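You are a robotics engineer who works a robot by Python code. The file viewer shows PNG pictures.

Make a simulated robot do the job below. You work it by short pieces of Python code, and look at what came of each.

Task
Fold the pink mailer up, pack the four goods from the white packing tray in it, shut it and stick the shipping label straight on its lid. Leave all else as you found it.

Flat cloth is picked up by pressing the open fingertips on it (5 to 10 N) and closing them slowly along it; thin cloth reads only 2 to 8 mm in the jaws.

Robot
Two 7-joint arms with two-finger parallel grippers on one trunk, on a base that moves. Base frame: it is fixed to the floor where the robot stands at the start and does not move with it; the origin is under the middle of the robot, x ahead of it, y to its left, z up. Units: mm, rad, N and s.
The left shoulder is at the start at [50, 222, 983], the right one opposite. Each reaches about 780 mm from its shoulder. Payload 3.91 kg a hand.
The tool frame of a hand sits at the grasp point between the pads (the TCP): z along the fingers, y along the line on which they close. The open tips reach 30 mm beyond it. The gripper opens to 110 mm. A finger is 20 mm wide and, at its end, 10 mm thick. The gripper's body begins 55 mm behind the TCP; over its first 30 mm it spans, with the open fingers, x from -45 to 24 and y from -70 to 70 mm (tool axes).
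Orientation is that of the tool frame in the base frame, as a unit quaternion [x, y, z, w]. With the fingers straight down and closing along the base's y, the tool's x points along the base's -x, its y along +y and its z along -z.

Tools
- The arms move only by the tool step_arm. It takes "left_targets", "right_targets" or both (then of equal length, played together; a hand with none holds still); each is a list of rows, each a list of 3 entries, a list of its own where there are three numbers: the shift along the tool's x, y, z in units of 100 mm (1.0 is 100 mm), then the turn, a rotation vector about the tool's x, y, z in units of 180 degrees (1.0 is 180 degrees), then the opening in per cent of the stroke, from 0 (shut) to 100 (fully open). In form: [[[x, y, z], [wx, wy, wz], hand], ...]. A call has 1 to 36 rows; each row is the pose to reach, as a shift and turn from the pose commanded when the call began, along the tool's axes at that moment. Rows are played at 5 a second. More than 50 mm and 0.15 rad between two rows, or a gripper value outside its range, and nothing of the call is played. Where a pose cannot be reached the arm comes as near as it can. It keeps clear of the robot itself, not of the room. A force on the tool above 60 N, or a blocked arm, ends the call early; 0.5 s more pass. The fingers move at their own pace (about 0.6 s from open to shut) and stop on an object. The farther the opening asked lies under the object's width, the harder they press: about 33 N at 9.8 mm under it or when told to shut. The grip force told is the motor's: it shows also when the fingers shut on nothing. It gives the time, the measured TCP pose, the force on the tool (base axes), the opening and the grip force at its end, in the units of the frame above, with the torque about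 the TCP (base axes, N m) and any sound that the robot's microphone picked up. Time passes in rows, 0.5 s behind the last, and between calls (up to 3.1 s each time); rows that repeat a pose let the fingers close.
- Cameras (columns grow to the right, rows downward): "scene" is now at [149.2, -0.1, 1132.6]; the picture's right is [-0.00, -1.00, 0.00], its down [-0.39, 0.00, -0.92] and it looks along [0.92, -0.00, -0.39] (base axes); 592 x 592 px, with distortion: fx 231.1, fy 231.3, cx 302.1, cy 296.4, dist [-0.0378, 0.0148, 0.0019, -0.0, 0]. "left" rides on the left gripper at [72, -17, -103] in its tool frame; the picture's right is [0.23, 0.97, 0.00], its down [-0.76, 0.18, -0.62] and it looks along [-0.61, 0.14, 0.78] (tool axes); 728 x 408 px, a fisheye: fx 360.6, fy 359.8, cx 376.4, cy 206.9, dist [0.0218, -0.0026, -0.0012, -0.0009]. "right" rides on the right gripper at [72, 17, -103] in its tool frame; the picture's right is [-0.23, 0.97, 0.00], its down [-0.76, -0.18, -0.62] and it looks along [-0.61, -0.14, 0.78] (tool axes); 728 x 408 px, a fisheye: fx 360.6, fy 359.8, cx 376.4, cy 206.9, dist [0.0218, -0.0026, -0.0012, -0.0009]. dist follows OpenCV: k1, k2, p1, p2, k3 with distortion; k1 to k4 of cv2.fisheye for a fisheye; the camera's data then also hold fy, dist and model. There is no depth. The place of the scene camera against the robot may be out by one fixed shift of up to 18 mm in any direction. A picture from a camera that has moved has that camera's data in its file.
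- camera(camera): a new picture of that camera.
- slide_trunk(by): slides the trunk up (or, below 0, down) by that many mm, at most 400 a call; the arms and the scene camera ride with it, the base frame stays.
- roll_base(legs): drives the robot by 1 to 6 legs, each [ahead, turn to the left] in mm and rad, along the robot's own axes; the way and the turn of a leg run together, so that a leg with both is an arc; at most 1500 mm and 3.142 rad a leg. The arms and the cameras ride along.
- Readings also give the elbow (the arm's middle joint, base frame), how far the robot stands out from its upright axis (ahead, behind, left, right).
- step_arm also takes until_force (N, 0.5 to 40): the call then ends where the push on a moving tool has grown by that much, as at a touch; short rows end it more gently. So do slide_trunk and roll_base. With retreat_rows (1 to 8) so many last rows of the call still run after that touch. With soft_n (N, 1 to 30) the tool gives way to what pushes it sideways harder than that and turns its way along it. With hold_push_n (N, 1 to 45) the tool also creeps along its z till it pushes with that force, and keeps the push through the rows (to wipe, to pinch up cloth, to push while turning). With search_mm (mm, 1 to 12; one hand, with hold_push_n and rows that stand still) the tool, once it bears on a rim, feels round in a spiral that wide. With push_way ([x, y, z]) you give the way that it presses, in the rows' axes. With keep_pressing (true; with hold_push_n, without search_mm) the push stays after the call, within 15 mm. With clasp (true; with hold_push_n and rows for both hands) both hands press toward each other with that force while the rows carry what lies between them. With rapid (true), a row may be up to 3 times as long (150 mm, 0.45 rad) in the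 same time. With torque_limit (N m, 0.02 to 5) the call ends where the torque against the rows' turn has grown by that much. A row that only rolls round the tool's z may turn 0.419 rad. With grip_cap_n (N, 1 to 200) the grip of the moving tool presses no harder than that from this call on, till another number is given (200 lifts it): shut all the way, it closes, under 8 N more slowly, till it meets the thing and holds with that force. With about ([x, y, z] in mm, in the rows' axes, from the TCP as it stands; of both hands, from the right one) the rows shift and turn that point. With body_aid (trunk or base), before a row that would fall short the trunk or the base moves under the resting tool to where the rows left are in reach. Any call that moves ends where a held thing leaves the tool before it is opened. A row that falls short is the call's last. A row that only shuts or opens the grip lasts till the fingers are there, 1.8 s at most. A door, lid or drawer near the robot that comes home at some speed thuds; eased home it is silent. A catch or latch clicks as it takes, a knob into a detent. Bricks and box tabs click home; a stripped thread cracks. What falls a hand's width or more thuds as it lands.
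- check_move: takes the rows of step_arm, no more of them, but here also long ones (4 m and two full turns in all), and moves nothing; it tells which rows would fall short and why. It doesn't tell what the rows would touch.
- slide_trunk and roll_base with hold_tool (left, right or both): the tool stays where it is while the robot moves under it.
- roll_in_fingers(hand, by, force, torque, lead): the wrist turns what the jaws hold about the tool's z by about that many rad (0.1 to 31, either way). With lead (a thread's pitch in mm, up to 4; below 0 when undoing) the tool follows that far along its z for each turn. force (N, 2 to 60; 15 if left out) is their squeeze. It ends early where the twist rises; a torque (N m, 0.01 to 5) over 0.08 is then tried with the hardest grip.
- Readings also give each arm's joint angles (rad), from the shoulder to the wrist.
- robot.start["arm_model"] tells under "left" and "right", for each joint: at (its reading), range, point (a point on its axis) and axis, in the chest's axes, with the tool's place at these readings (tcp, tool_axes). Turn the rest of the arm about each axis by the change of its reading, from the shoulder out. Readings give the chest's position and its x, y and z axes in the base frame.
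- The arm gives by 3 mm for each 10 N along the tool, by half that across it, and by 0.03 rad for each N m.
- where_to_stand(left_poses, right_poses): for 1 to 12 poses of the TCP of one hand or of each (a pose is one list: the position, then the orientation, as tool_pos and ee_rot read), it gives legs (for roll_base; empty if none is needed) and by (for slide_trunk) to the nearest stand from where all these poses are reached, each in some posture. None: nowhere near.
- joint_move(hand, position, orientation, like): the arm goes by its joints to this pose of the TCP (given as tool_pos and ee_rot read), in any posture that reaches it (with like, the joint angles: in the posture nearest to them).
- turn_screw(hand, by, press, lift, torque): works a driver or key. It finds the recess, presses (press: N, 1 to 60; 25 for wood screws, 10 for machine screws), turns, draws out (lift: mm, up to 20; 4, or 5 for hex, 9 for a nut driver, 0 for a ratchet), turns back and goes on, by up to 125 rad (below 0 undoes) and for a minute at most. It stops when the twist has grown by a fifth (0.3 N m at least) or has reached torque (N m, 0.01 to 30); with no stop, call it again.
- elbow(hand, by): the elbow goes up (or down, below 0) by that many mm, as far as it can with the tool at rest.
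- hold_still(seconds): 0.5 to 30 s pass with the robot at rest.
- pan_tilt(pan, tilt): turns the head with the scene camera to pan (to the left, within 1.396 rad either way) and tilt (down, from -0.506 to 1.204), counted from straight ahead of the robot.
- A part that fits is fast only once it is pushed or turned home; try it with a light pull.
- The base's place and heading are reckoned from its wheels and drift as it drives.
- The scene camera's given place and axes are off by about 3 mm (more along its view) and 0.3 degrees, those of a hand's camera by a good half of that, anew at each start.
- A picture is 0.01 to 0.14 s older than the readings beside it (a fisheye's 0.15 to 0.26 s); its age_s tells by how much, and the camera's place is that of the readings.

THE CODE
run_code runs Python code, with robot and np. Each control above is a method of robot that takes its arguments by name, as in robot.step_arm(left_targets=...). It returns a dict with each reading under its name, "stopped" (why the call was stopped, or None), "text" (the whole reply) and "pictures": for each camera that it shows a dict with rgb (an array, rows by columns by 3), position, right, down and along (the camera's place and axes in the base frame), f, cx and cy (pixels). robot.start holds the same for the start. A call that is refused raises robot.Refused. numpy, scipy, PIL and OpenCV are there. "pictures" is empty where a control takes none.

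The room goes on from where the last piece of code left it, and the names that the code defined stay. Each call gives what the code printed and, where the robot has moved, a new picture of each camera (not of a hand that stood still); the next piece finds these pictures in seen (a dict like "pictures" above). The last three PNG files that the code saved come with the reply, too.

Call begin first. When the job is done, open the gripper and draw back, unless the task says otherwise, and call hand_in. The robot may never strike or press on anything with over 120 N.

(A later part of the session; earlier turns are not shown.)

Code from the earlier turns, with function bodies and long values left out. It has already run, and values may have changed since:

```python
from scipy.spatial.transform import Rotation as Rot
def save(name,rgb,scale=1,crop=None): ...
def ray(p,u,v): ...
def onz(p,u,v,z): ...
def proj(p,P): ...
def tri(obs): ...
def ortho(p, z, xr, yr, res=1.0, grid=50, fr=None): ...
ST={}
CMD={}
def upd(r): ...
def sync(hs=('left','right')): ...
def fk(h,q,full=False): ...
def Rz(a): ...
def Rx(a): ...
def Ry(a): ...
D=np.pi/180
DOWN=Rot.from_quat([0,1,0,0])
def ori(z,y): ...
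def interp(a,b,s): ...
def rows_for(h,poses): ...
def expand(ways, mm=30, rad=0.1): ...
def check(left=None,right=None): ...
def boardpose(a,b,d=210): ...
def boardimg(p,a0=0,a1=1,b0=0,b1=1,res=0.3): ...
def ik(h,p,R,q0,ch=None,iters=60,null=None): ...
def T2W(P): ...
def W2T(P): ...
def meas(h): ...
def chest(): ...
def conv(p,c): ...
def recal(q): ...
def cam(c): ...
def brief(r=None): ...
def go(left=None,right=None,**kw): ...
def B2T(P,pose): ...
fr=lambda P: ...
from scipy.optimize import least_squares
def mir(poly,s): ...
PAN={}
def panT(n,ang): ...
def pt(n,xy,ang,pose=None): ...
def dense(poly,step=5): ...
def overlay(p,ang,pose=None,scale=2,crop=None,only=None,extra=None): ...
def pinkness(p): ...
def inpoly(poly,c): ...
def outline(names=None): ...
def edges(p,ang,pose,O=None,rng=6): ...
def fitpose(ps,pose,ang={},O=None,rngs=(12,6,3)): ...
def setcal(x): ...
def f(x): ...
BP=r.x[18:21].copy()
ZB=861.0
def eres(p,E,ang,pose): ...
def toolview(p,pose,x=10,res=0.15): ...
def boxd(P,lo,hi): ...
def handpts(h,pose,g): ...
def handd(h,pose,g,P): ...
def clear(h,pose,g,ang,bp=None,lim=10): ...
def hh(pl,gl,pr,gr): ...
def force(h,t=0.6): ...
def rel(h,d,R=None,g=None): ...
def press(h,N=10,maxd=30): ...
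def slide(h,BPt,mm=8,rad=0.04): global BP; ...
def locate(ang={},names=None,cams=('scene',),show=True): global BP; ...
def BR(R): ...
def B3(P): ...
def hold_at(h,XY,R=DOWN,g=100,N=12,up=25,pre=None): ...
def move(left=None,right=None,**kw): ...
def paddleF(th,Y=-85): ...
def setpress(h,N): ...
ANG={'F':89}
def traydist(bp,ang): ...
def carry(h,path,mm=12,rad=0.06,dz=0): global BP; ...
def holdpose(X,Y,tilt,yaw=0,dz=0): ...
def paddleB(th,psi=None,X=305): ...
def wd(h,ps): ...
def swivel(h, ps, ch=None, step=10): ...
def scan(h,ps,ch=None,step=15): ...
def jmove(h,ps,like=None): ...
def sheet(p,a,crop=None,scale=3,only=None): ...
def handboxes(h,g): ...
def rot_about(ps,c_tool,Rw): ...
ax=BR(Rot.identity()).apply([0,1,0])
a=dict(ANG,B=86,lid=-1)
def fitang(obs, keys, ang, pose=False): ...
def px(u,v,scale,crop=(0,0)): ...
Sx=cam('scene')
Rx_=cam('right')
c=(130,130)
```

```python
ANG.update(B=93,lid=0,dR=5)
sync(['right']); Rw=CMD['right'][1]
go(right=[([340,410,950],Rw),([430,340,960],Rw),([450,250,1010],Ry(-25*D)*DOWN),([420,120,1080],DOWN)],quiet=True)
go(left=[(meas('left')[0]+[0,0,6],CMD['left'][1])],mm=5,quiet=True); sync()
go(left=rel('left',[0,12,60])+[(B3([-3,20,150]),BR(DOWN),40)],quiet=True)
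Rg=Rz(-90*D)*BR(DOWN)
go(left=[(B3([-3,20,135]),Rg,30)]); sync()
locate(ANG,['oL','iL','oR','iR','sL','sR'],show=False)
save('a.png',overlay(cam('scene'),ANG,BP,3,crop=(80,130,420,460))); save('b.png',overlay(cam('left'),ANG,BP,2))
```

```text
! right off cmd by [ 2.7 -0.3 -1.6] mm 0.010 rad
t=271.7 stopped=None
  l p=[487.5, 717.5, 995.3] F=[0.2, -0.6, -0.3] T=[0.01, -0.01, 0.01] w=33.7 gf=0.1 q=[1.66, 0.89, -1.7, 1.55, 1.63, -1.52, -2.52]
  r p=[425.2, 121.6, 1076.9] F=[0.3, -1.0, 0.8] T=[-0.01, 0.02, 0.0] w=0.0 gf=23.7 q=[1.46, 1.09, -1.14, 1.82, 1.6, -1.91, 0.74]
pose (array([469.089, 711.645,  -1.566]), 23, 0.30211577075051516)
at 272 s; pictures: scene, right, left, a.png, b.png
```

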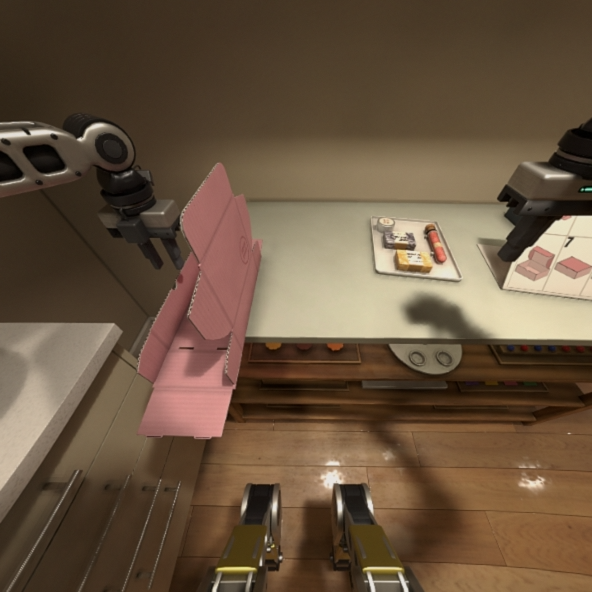

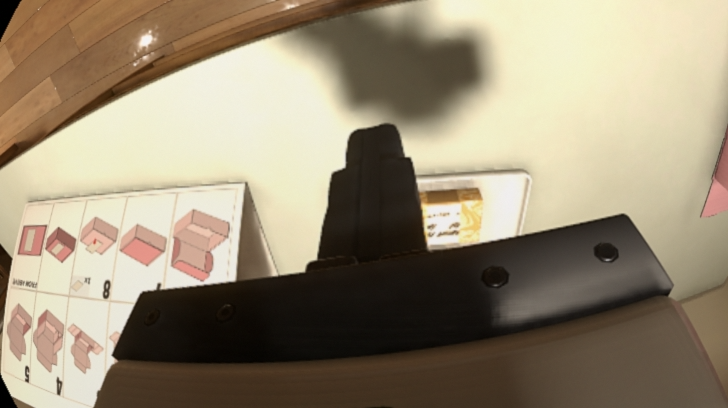

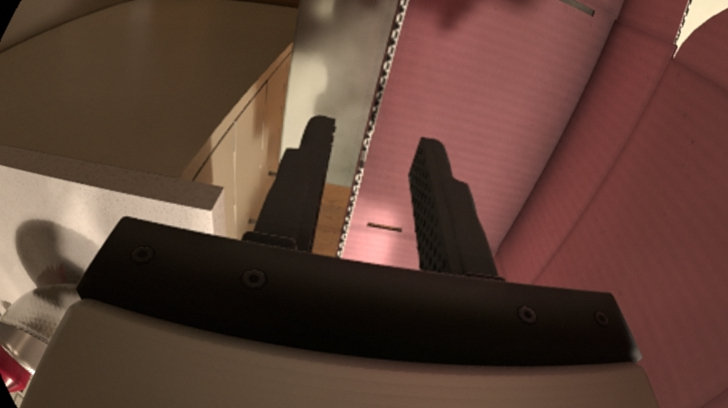

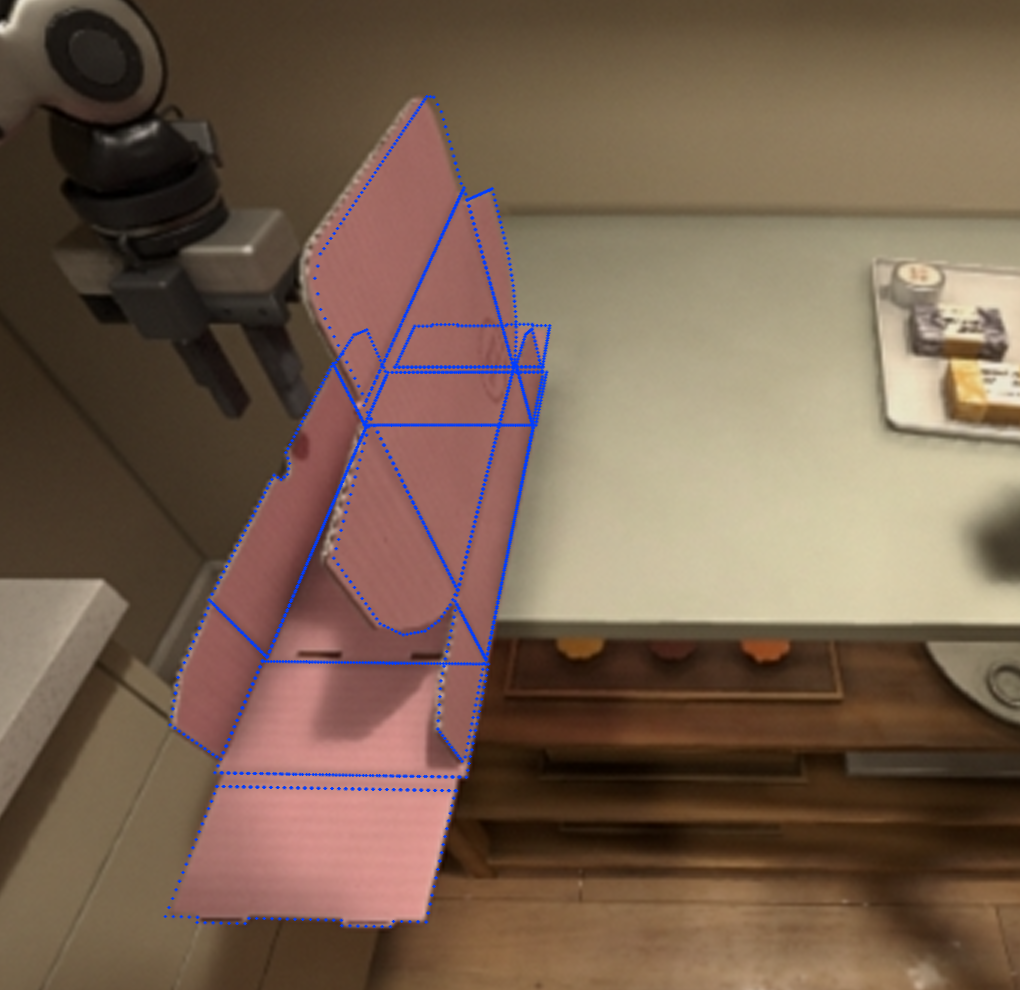

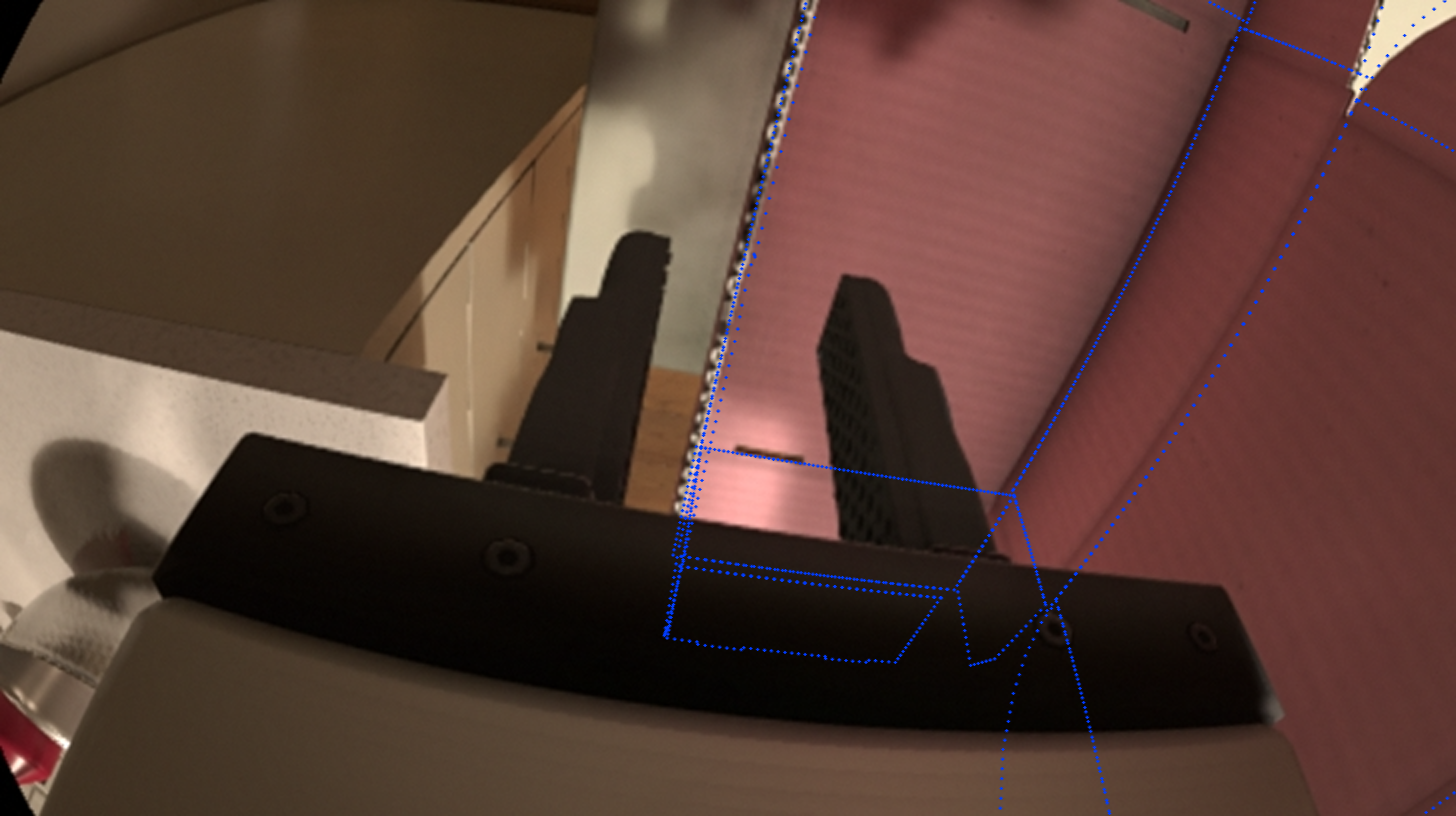

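```python
Pg=B3([-3.5,20,62]); Rg=Rz(-90*D)*BR(DOWN)
go(left=[(Pg,Rg,30)],mm=15,quiet=True)
go(left=[(Pg,Rg,0)]*3,grip_cap_n=18,quiet=True)
carry('left',[(410,570,-0.8),(338,410,0)],dz=1)
go(left=rel('left',[0,0,-1],g=25)*2,quiet=True,grip_cap_n=200)
go(left=rel('left',[0,0,70]),quiet=True); sync()
SIDE=['oL','iL','oR','iR','sL','sR']
locate(ANG,SIDE+['dL','dR'],show=False)
CR=(120,130,480,450)
save('a.png',overlay(cam('scene'),ANG,BP,3,crop=CR))
```

```text
tray clearance, max u, max v near counter [ 88. 742. 698.]
t=282.8 stopped=None
  l p=[334.9, 430.2, 925.8] F=[-0.8, -0.4, 0.0] T=[0.12, -0.06, -0.02] w=2.6 gf=17.0 q=[1.5, 0.27, -1.74, 1.92, 1.44, -1.42, 0.07]
  r p=[425.1, 121.7, 1076.9] F=[0.7, 0.0, 0.3] T=[0.02, -0.03, -0.02] w=0.0 gf=24.0 q=[1.44, 1.09, -1.13, 1.83, 1.6, -1.9, 0.74]
pose (array([337.68 , 407.487,  -0.004]), 83, 1.0630984901694178)
at 285 s; pictures: scene, left, a.png
```

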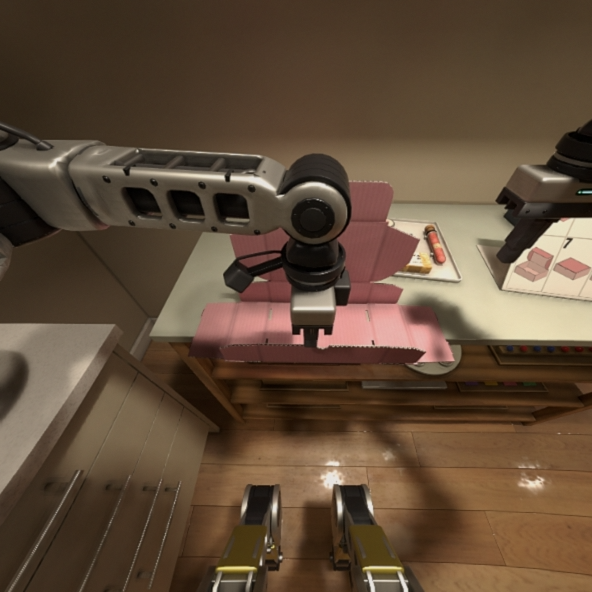

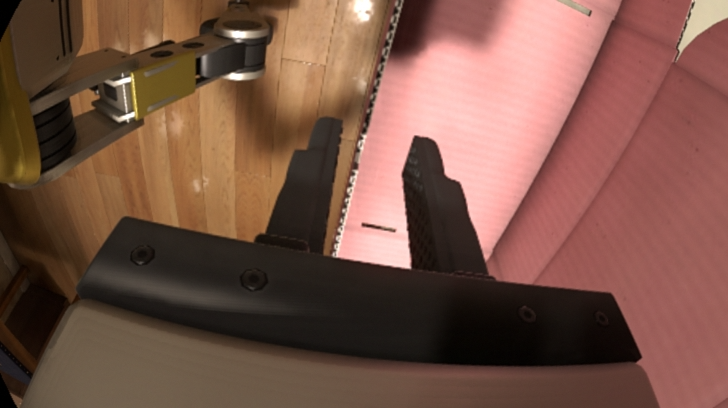

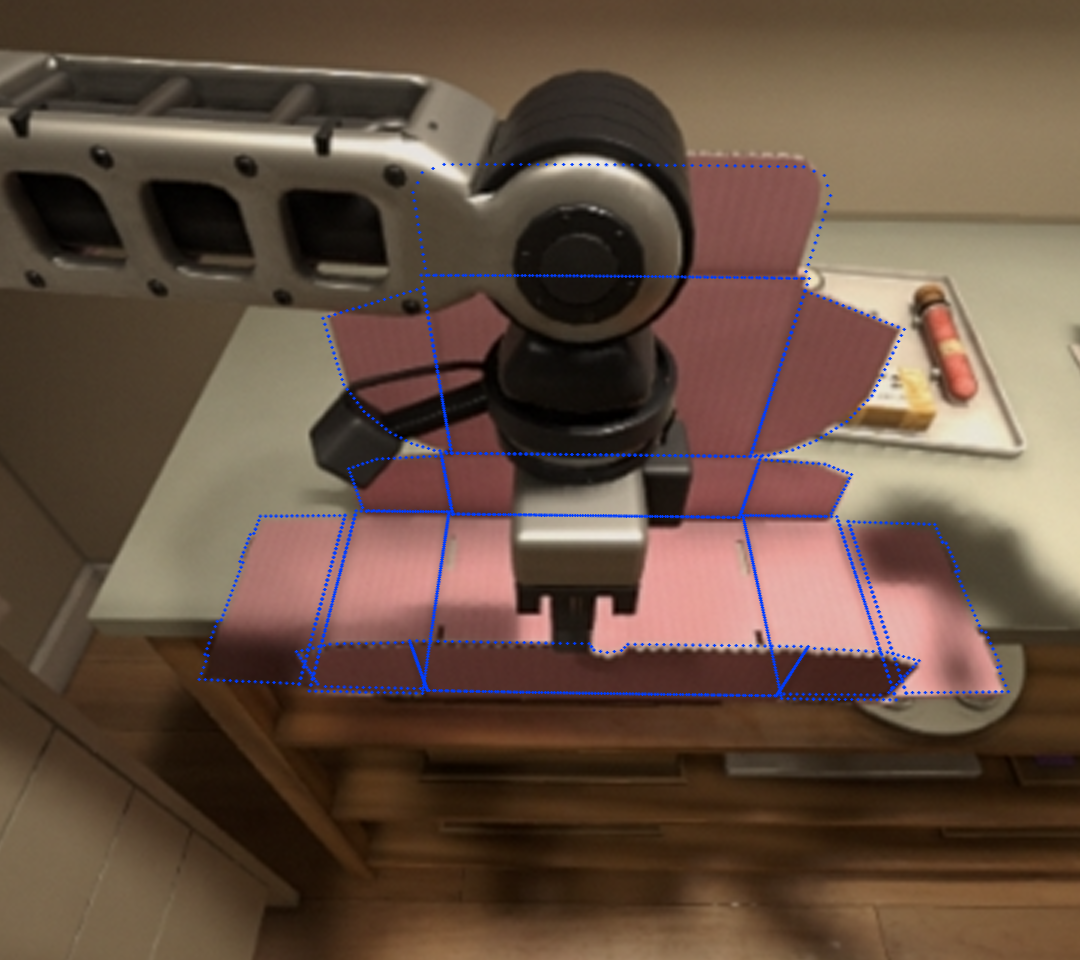

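```python
ANG['B']=91
hp=holdpose(88,35,10); print(clear('left',hp,75,dict(ANG,B=94),lim=25))
go(left=[(B3([20,30,140]),BR(Ry(-10*D)*DOWN),75),(hp[0]+[0,0,100],hp[1],75),(hp[0]+[0,0,8],hp[1],75)],quiet=True); sync(['left'])
press('left',12); setpress('left',26)
def Rroll(s,a): return BR(Rx(-s*a*D)*DOWN)   # s=-1 right side, +1 left side
w=[(B3([40,-290,170]),Rroll(-1,25)),(B3([30,-250,130]),Rroll(-1,45))]
go(right=w); upd(robot.hold_still(seconds=0.5))
Rx_=cam('right'); save('a.png',overlay(Rx_,ANG,BP,2)); save('b.png',overlay(cam('scene'),ANG,BP,3,crop=CR))
```

```text
['base/tip-:2', 'lid/bump:14', 'table:3']
t=291.4 stopped=stopped in row 6 (left hand): the force on the tool changed by as much as was asked; the commanded pose now lies on the row's line, as far along as the tool got
  l p=[428.3, 442.4, 894.5] F=[0.5, 0.2, 1.3] T=[-0.06, 0.03, 0.0] w=81.9 gf=0.1 q=[1.43, 0.28, -1.75, 1.69, 1.24, -1.35, 1.44]
  r p=[425.0, 121.5, 1076.9] F=[0.2, 0.0, -0.2] T=[0.01, 0.02, 0.01] w=0.0 gf=24.2 q=[1.44, 1.09, -1.13, 1.83, 1.6, -1.91, 0.74]
press left z 894.2 F [-1.471  2.366 12.5  ] T [-0.019  0.098 -0.05 ]
  ! left off cmd by [-0.1 -0.2 12.7] mm 0.002 rad
press left z 894.0 F [-3.541  5.737 25.7  ] T [ 0.043  0.253 -0.01 ]
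t=300.3 stopped=None
  l p=[428.2, 442.2, 894.0] F=[-3.3, 5.3, 25.5] T=[0.02, 0.21, -0.03] w=81.7 gf=0.1 q=[1.43, 0.28, -1.75, 1.68, 1.23, -1.35, 1.44]
  r p=[364.6, 157.1, 991.4] F=[-0.4, -0.7, 0.5] T=[0.06, -0.01, 0.01] w=0.0 gf=23.8 q=[0.98, 1.48, -1.15, 1.93, 2.23, -1.14, 0.25]
at 301 s; pictures: scene, right, left, a.png, b.png
```

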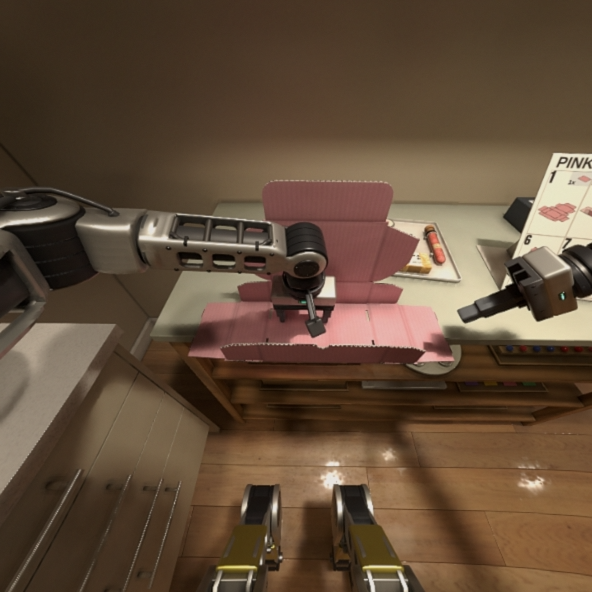

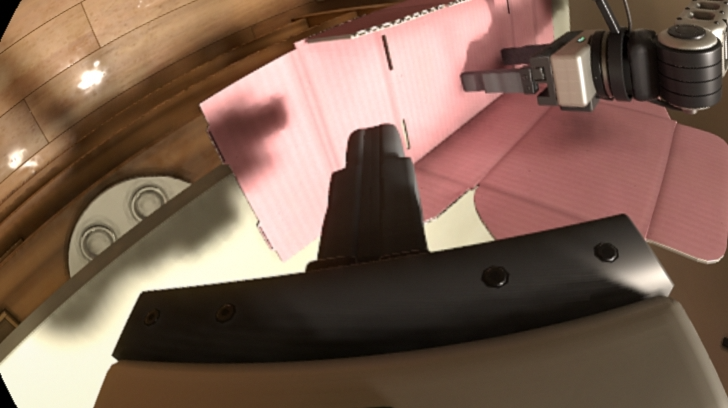

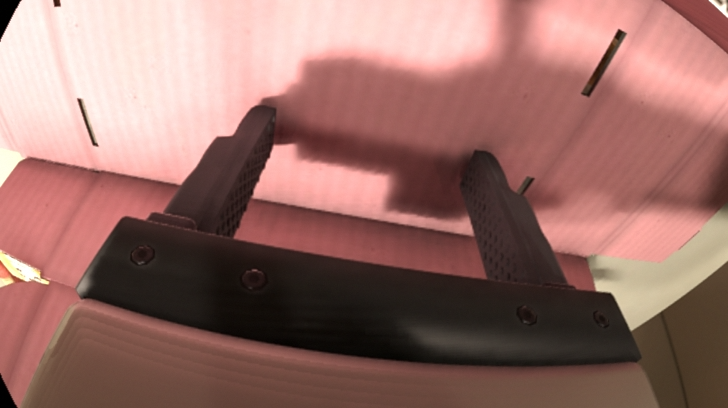

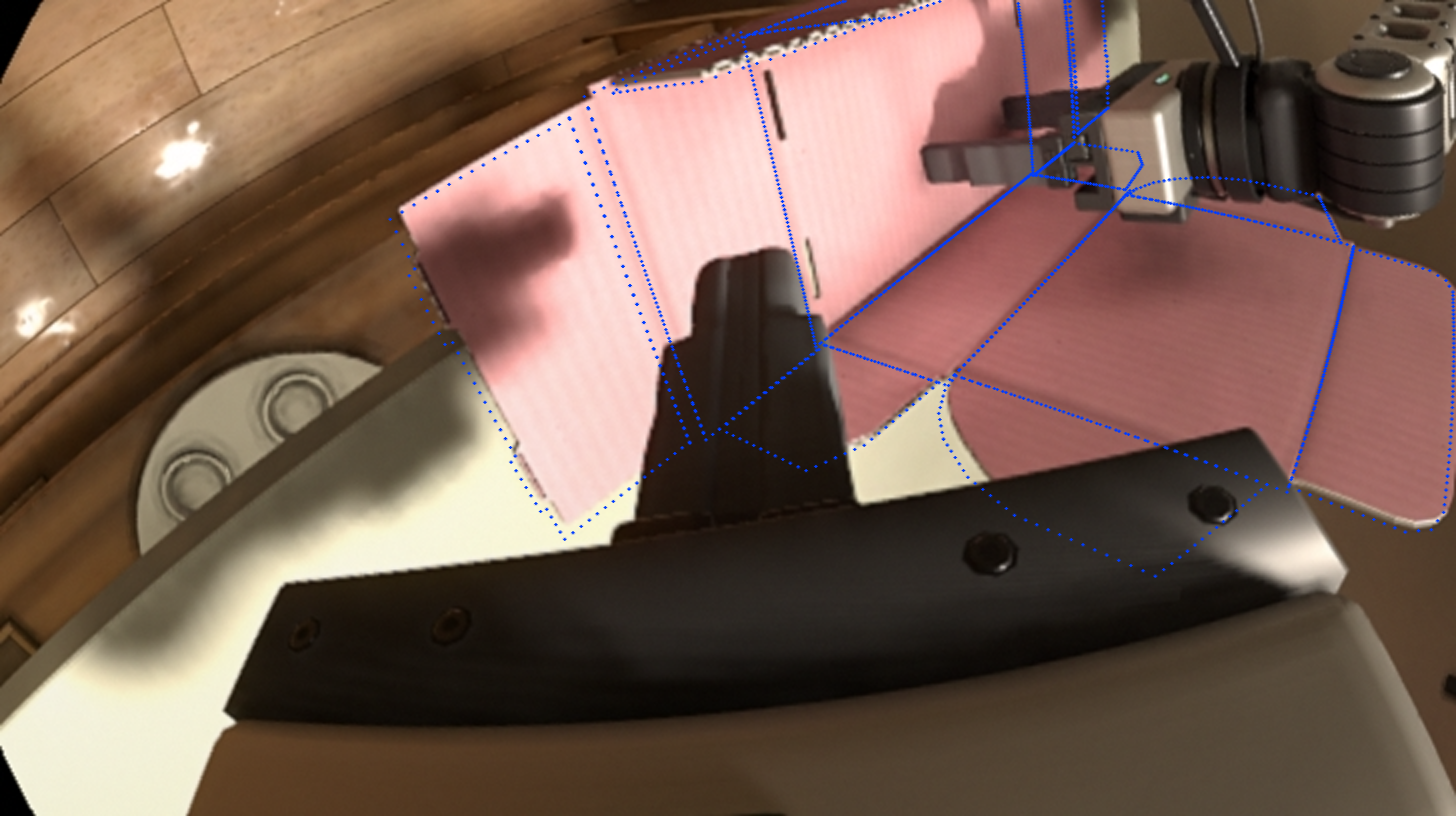

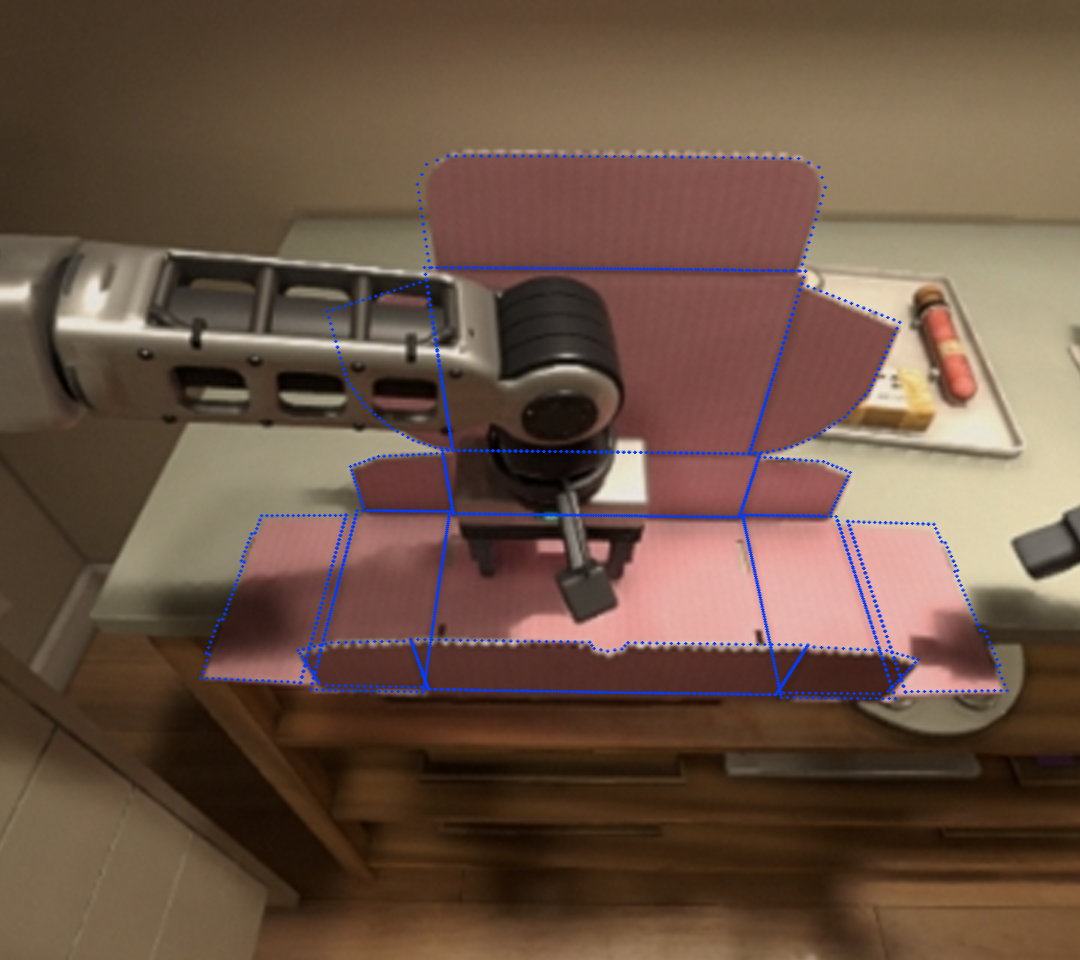

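```python
TH=2.6
def normal(n,a): return BR(Rot.identity()).apply(panT(n,a)[0][:,2])
TIPC=np.array([[x,y,z] for x in(-9.5,9.5) for y in(-9.5,9.5) for z in (29.,)])
def paddle(n,a,xy,Rw,gap=0,tips=TIPC,ref=(0,0,30)):
    C=pt(n,[xy[0],xy[1],-TH/2-gap],a); nn=normal(n,a); ref=np.array(ref,float)
    sup=(Rw.apply(tips-ref)@nn).max()
    return C-nn*sup-Rw.apply(ref),Rw
def earpose(e,th,Rw=None,r=47,Z=36,gap=0):
    s=1 if e[2]=='L' else -1; X=-Z if e[1]=='F' else 148.3+Z
    return paddle(e,dict(ANG,**{e:th}),(X,s*(112.3+r)),Rw or Rroll(s,45),gap)
for e in ('eFR','eBR'):
    for th in (-15,0,20,45,70,90,110,125):
        ps=earpose(e,th); print(e,th,ps[0].round(),clear('right',ps,0,dict(ANG,**{e:max(th,0)},**({'eFR':88} if e=='eBR' else {})),lim=14),hh(meas('left'),75,ps,0).round())
```

```text
eFR -15 [311. 232. 917.] ['eFR/tip+:13'] 138.0
eFR 0 [324. 227. 918.] ['eFR/tip+:-0'] 137.0
eFR 20 [339. 225. 918.] ['eFR/tip+:1'] 132.0
eFR 45 [359. 232. 919.] ['eFR/tip+:2'] 121.0
eFR 70 [376. 248. 920.] ['eFR/tip+:2'] 103.0
eFR 90 [382. 266. 921.] ['eFR/tip+:1'] 86.0
eFR 110 [383. 280. 921.] ['eFR/tip+:1'] 74.0
eFR 125 [380. 291. 921.] ['eFR/tip+:2'] 65.0
eBR -15 [509. 231. 919.] ['dR/body:5'] 134.0
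eBR 0 [496. 226. 918.] ['eBR/tip-:1', 'dR/body:4'] 134.0
eBR 20 [480. 225. 918.] ['eBR/tip+:1', 'dR/body:5'] 131.0
eBR 45 [460. 232. 918.] ['eBR/tip+:2', 'dR/body:-0'] 122.0
eBR 70 [444. 248. 917.] ['eBR/tip+:2', 'dR/body:7'] 107.0
eBR 90 [438. 266. 917.] ['eBR/tip+:2', 'dR/bump:8'] 90.0
eBR 110 [437. 280. 917.] ['eBR/tip+:2', 'dR/bump:-3'] 79.0
eBR 125 [440. 291. 917.] ['eBR/tip+:3', 'dR/bump:-8'] 68.0
at 301 s; pictures: none, as the robot has not moved
```

```python
def Rear(e,th):
    s=1 if e[2]=='L' else -1
    if e[1]=='F': return Rroll(s,45)
    pitch=np.interp(th,[10,60,125],[0,12,22]); return BR(Ry(-pitch*D)*Rx(-s*np.interp(th,[30,100],[52,45])*D)*DOWN)
for th in (-15,0,20,45,70,90,110,125):
    e='eBR'; ps=earpose(e,th,Rear(e,th)); print(e,th,ps[0].round(),clear('right',ps,0,dict(ANG,eBR=max(th,0),eFR=88),lim=14),hh(meas('left'),75,ps,0).round())
e='eFR'; sync(['right'])
p0=earpose(e,-18)
go(right=[(p0[0]+[-5,-10,70],p0[1]),p0],mm=20,quiet=True); sync(['right'])
go(right=[earpose(e,t) for t in range(-10,121,10)]+[earpose(e,124)],mm=6,quiet=True); print(force('right',1.5))
Ra=cam('right')
go(right=[earpose(e,t) for t in (110,95,80,60)],mm=6,quiet=True); print(force('right',1))
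save('a.png',overlay(Ra,dict(ANG,eFR=124),BP,2,only=['F','eFR','base','oR'])); save('b.png',overlay(cam('right'),dict(ANG,eFR=85),BP,2,only=['F','eFR','base','oR']))
save('c.png',overlay(cam('scene'),dict(ANG,eFR=85),BP,3,crop=CR))
```

```text
eBR -15 [509. 229. 916.] ['dR/body:14'] 135.0
eBR 0 [496. 224. 916.] ['eBR/tip-:1'] 134.0
eBR 20 [479. 223. 915.] ['eBR/tip+:1'] 132.0
eBR 45 [458. 230. 915.] ['eBR/tip+:2', 'dR/body:12'] 124.0
eBR 70 [440. 247. 916.] ['eBR/tip+:3'] 107.0
eBR 90 [432. 266. 916.] ['eBR/tip+:0'] 90.0
eBR 110 [431. 281. 916.] ['eBR/tip+:1'] 78.0
eBR 125 [433. 293. 916.] ['eBR/tip+:1'] 66.0
[-0.606 -2.152  1.4  ]
[0.748 0.347 0.1  ]
at 315 s; pictures: scene, right, a.png, b.png, c.png
```

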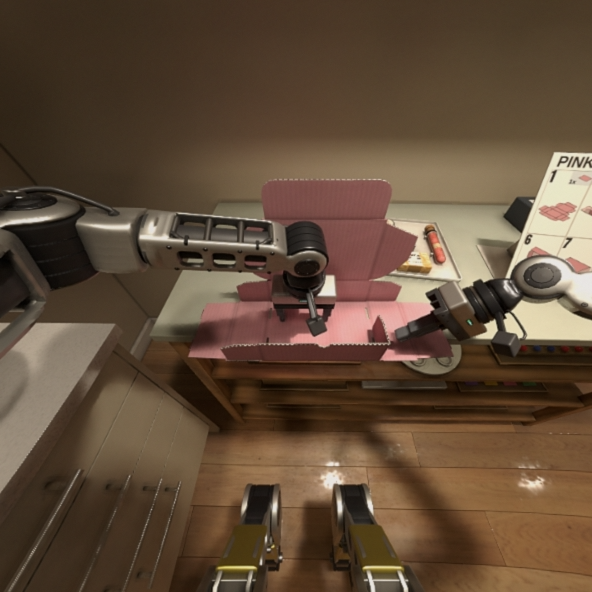

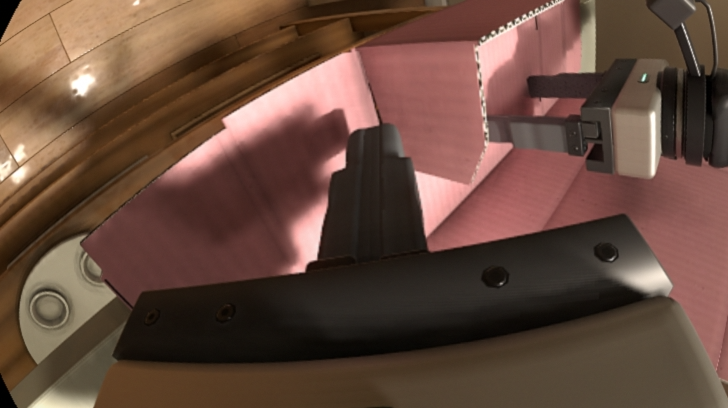

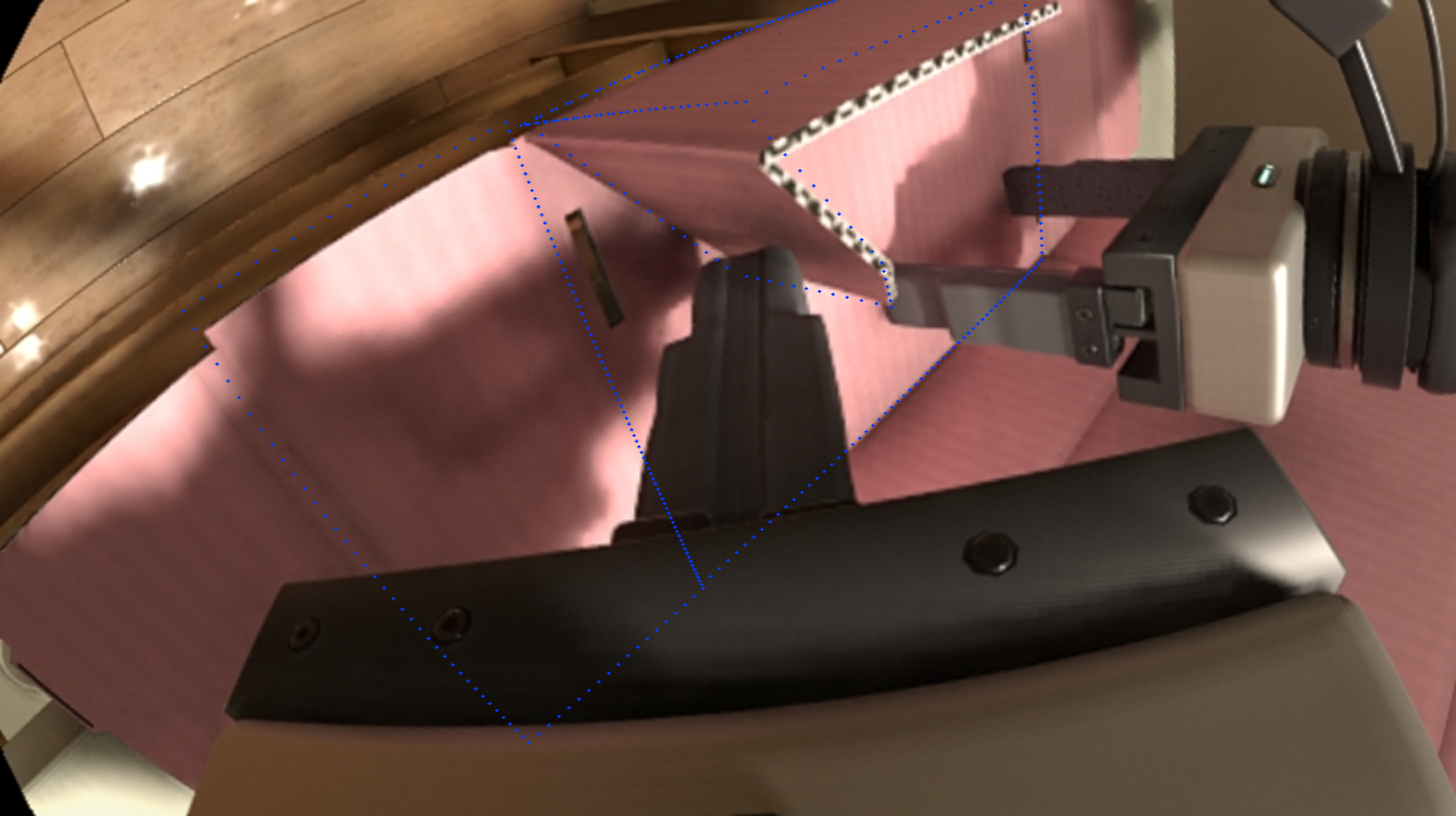

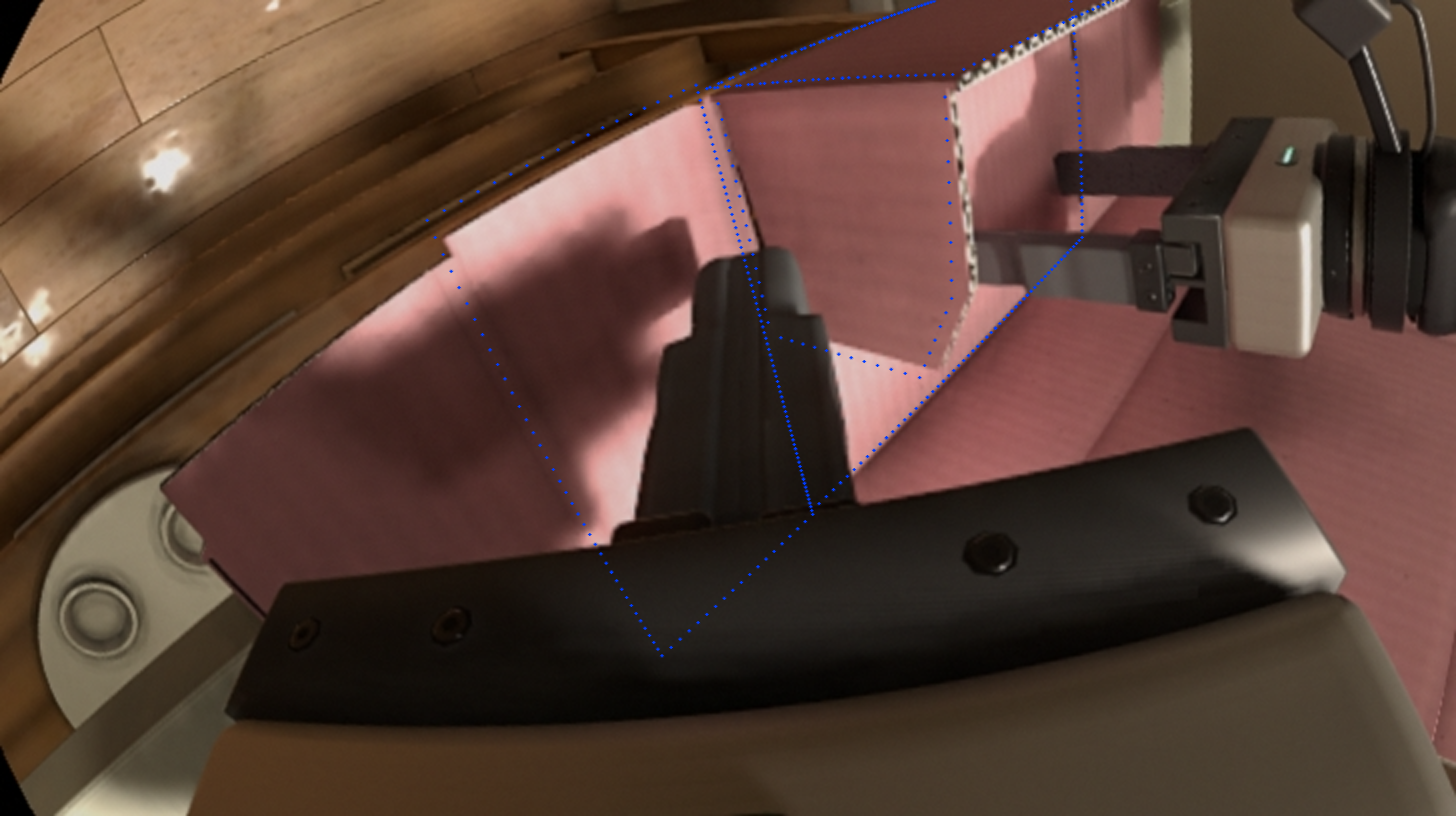

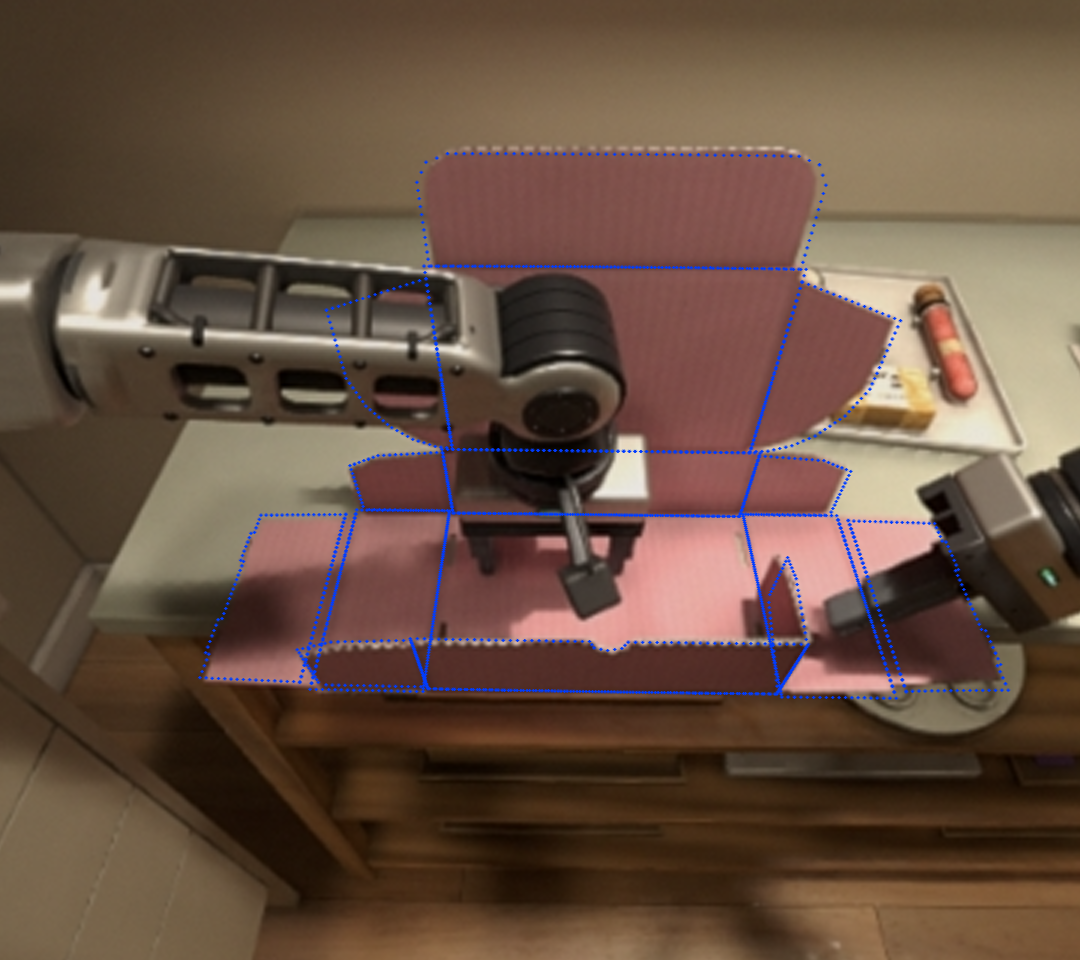

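```python
ANG['eFR']=90
locate(ANG,SIDE,show=False)
def pathclear(h,w,g,ang,lim=6,n=4):
    cur=CMD[h]
    for i,ps in enumerate(w):
        ps=(np.array(ps[0],float),ps[1])
        for s in np.linspace(0,1,n+1)[1:]:
            c=clear(h,interp(cur,ps,s),g,ang,lim=lim)
            if c: print('  seg',i,'%.2f'%s,c)
        cur=ps
e='eBR'; sync(['right'])
p0=earpose(e,-18,Rear(e,0))
w=[(np.r_[CMD['right'][0][0],BP[1]-235,ZB+66],p0[1]),(np.r_[p0[0][0],BP[1]-235,ZB+66],p0[1]),p0]
pathclear('right',w,0,ANG)
go(right=w,mm=20,quiet=True); sync(['right'])
go(right=[earpose(e,t,Rear(e,t)) for t in list(range(-10,121,10))+[123]],mm=6,quiet=True); print(force('right',1.5))
Ra=cam('right')
go(right=[earpose(e,t,Rear(e,t)) for t in (110,95,80,60)],mm=6,quiet=True); print(force('right',1))
save('a.png',overlay(Ra,dict(ANG,eBR=123),BP,2,only=['B','eBR','eFR','base','oR'])); save('b.png',overlay(cam('right'),dict(ANG,eBR=88),BP,2,only=['B','eBR','eFR','base','oR']))
save('c.png',overlay(cam('scene'),dict(ANG,eBR=88),BP,3,crop=CR))
```

```text
pose (array([338.261, 405.528,   0.012]), 38, 0.3816471264493924)
[-0.782 -4.426  2.2  ]
[-1.291  0.364 -0.5  ]
at 331 s; pictures: scene, right, a.png, b.png, c.png
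```

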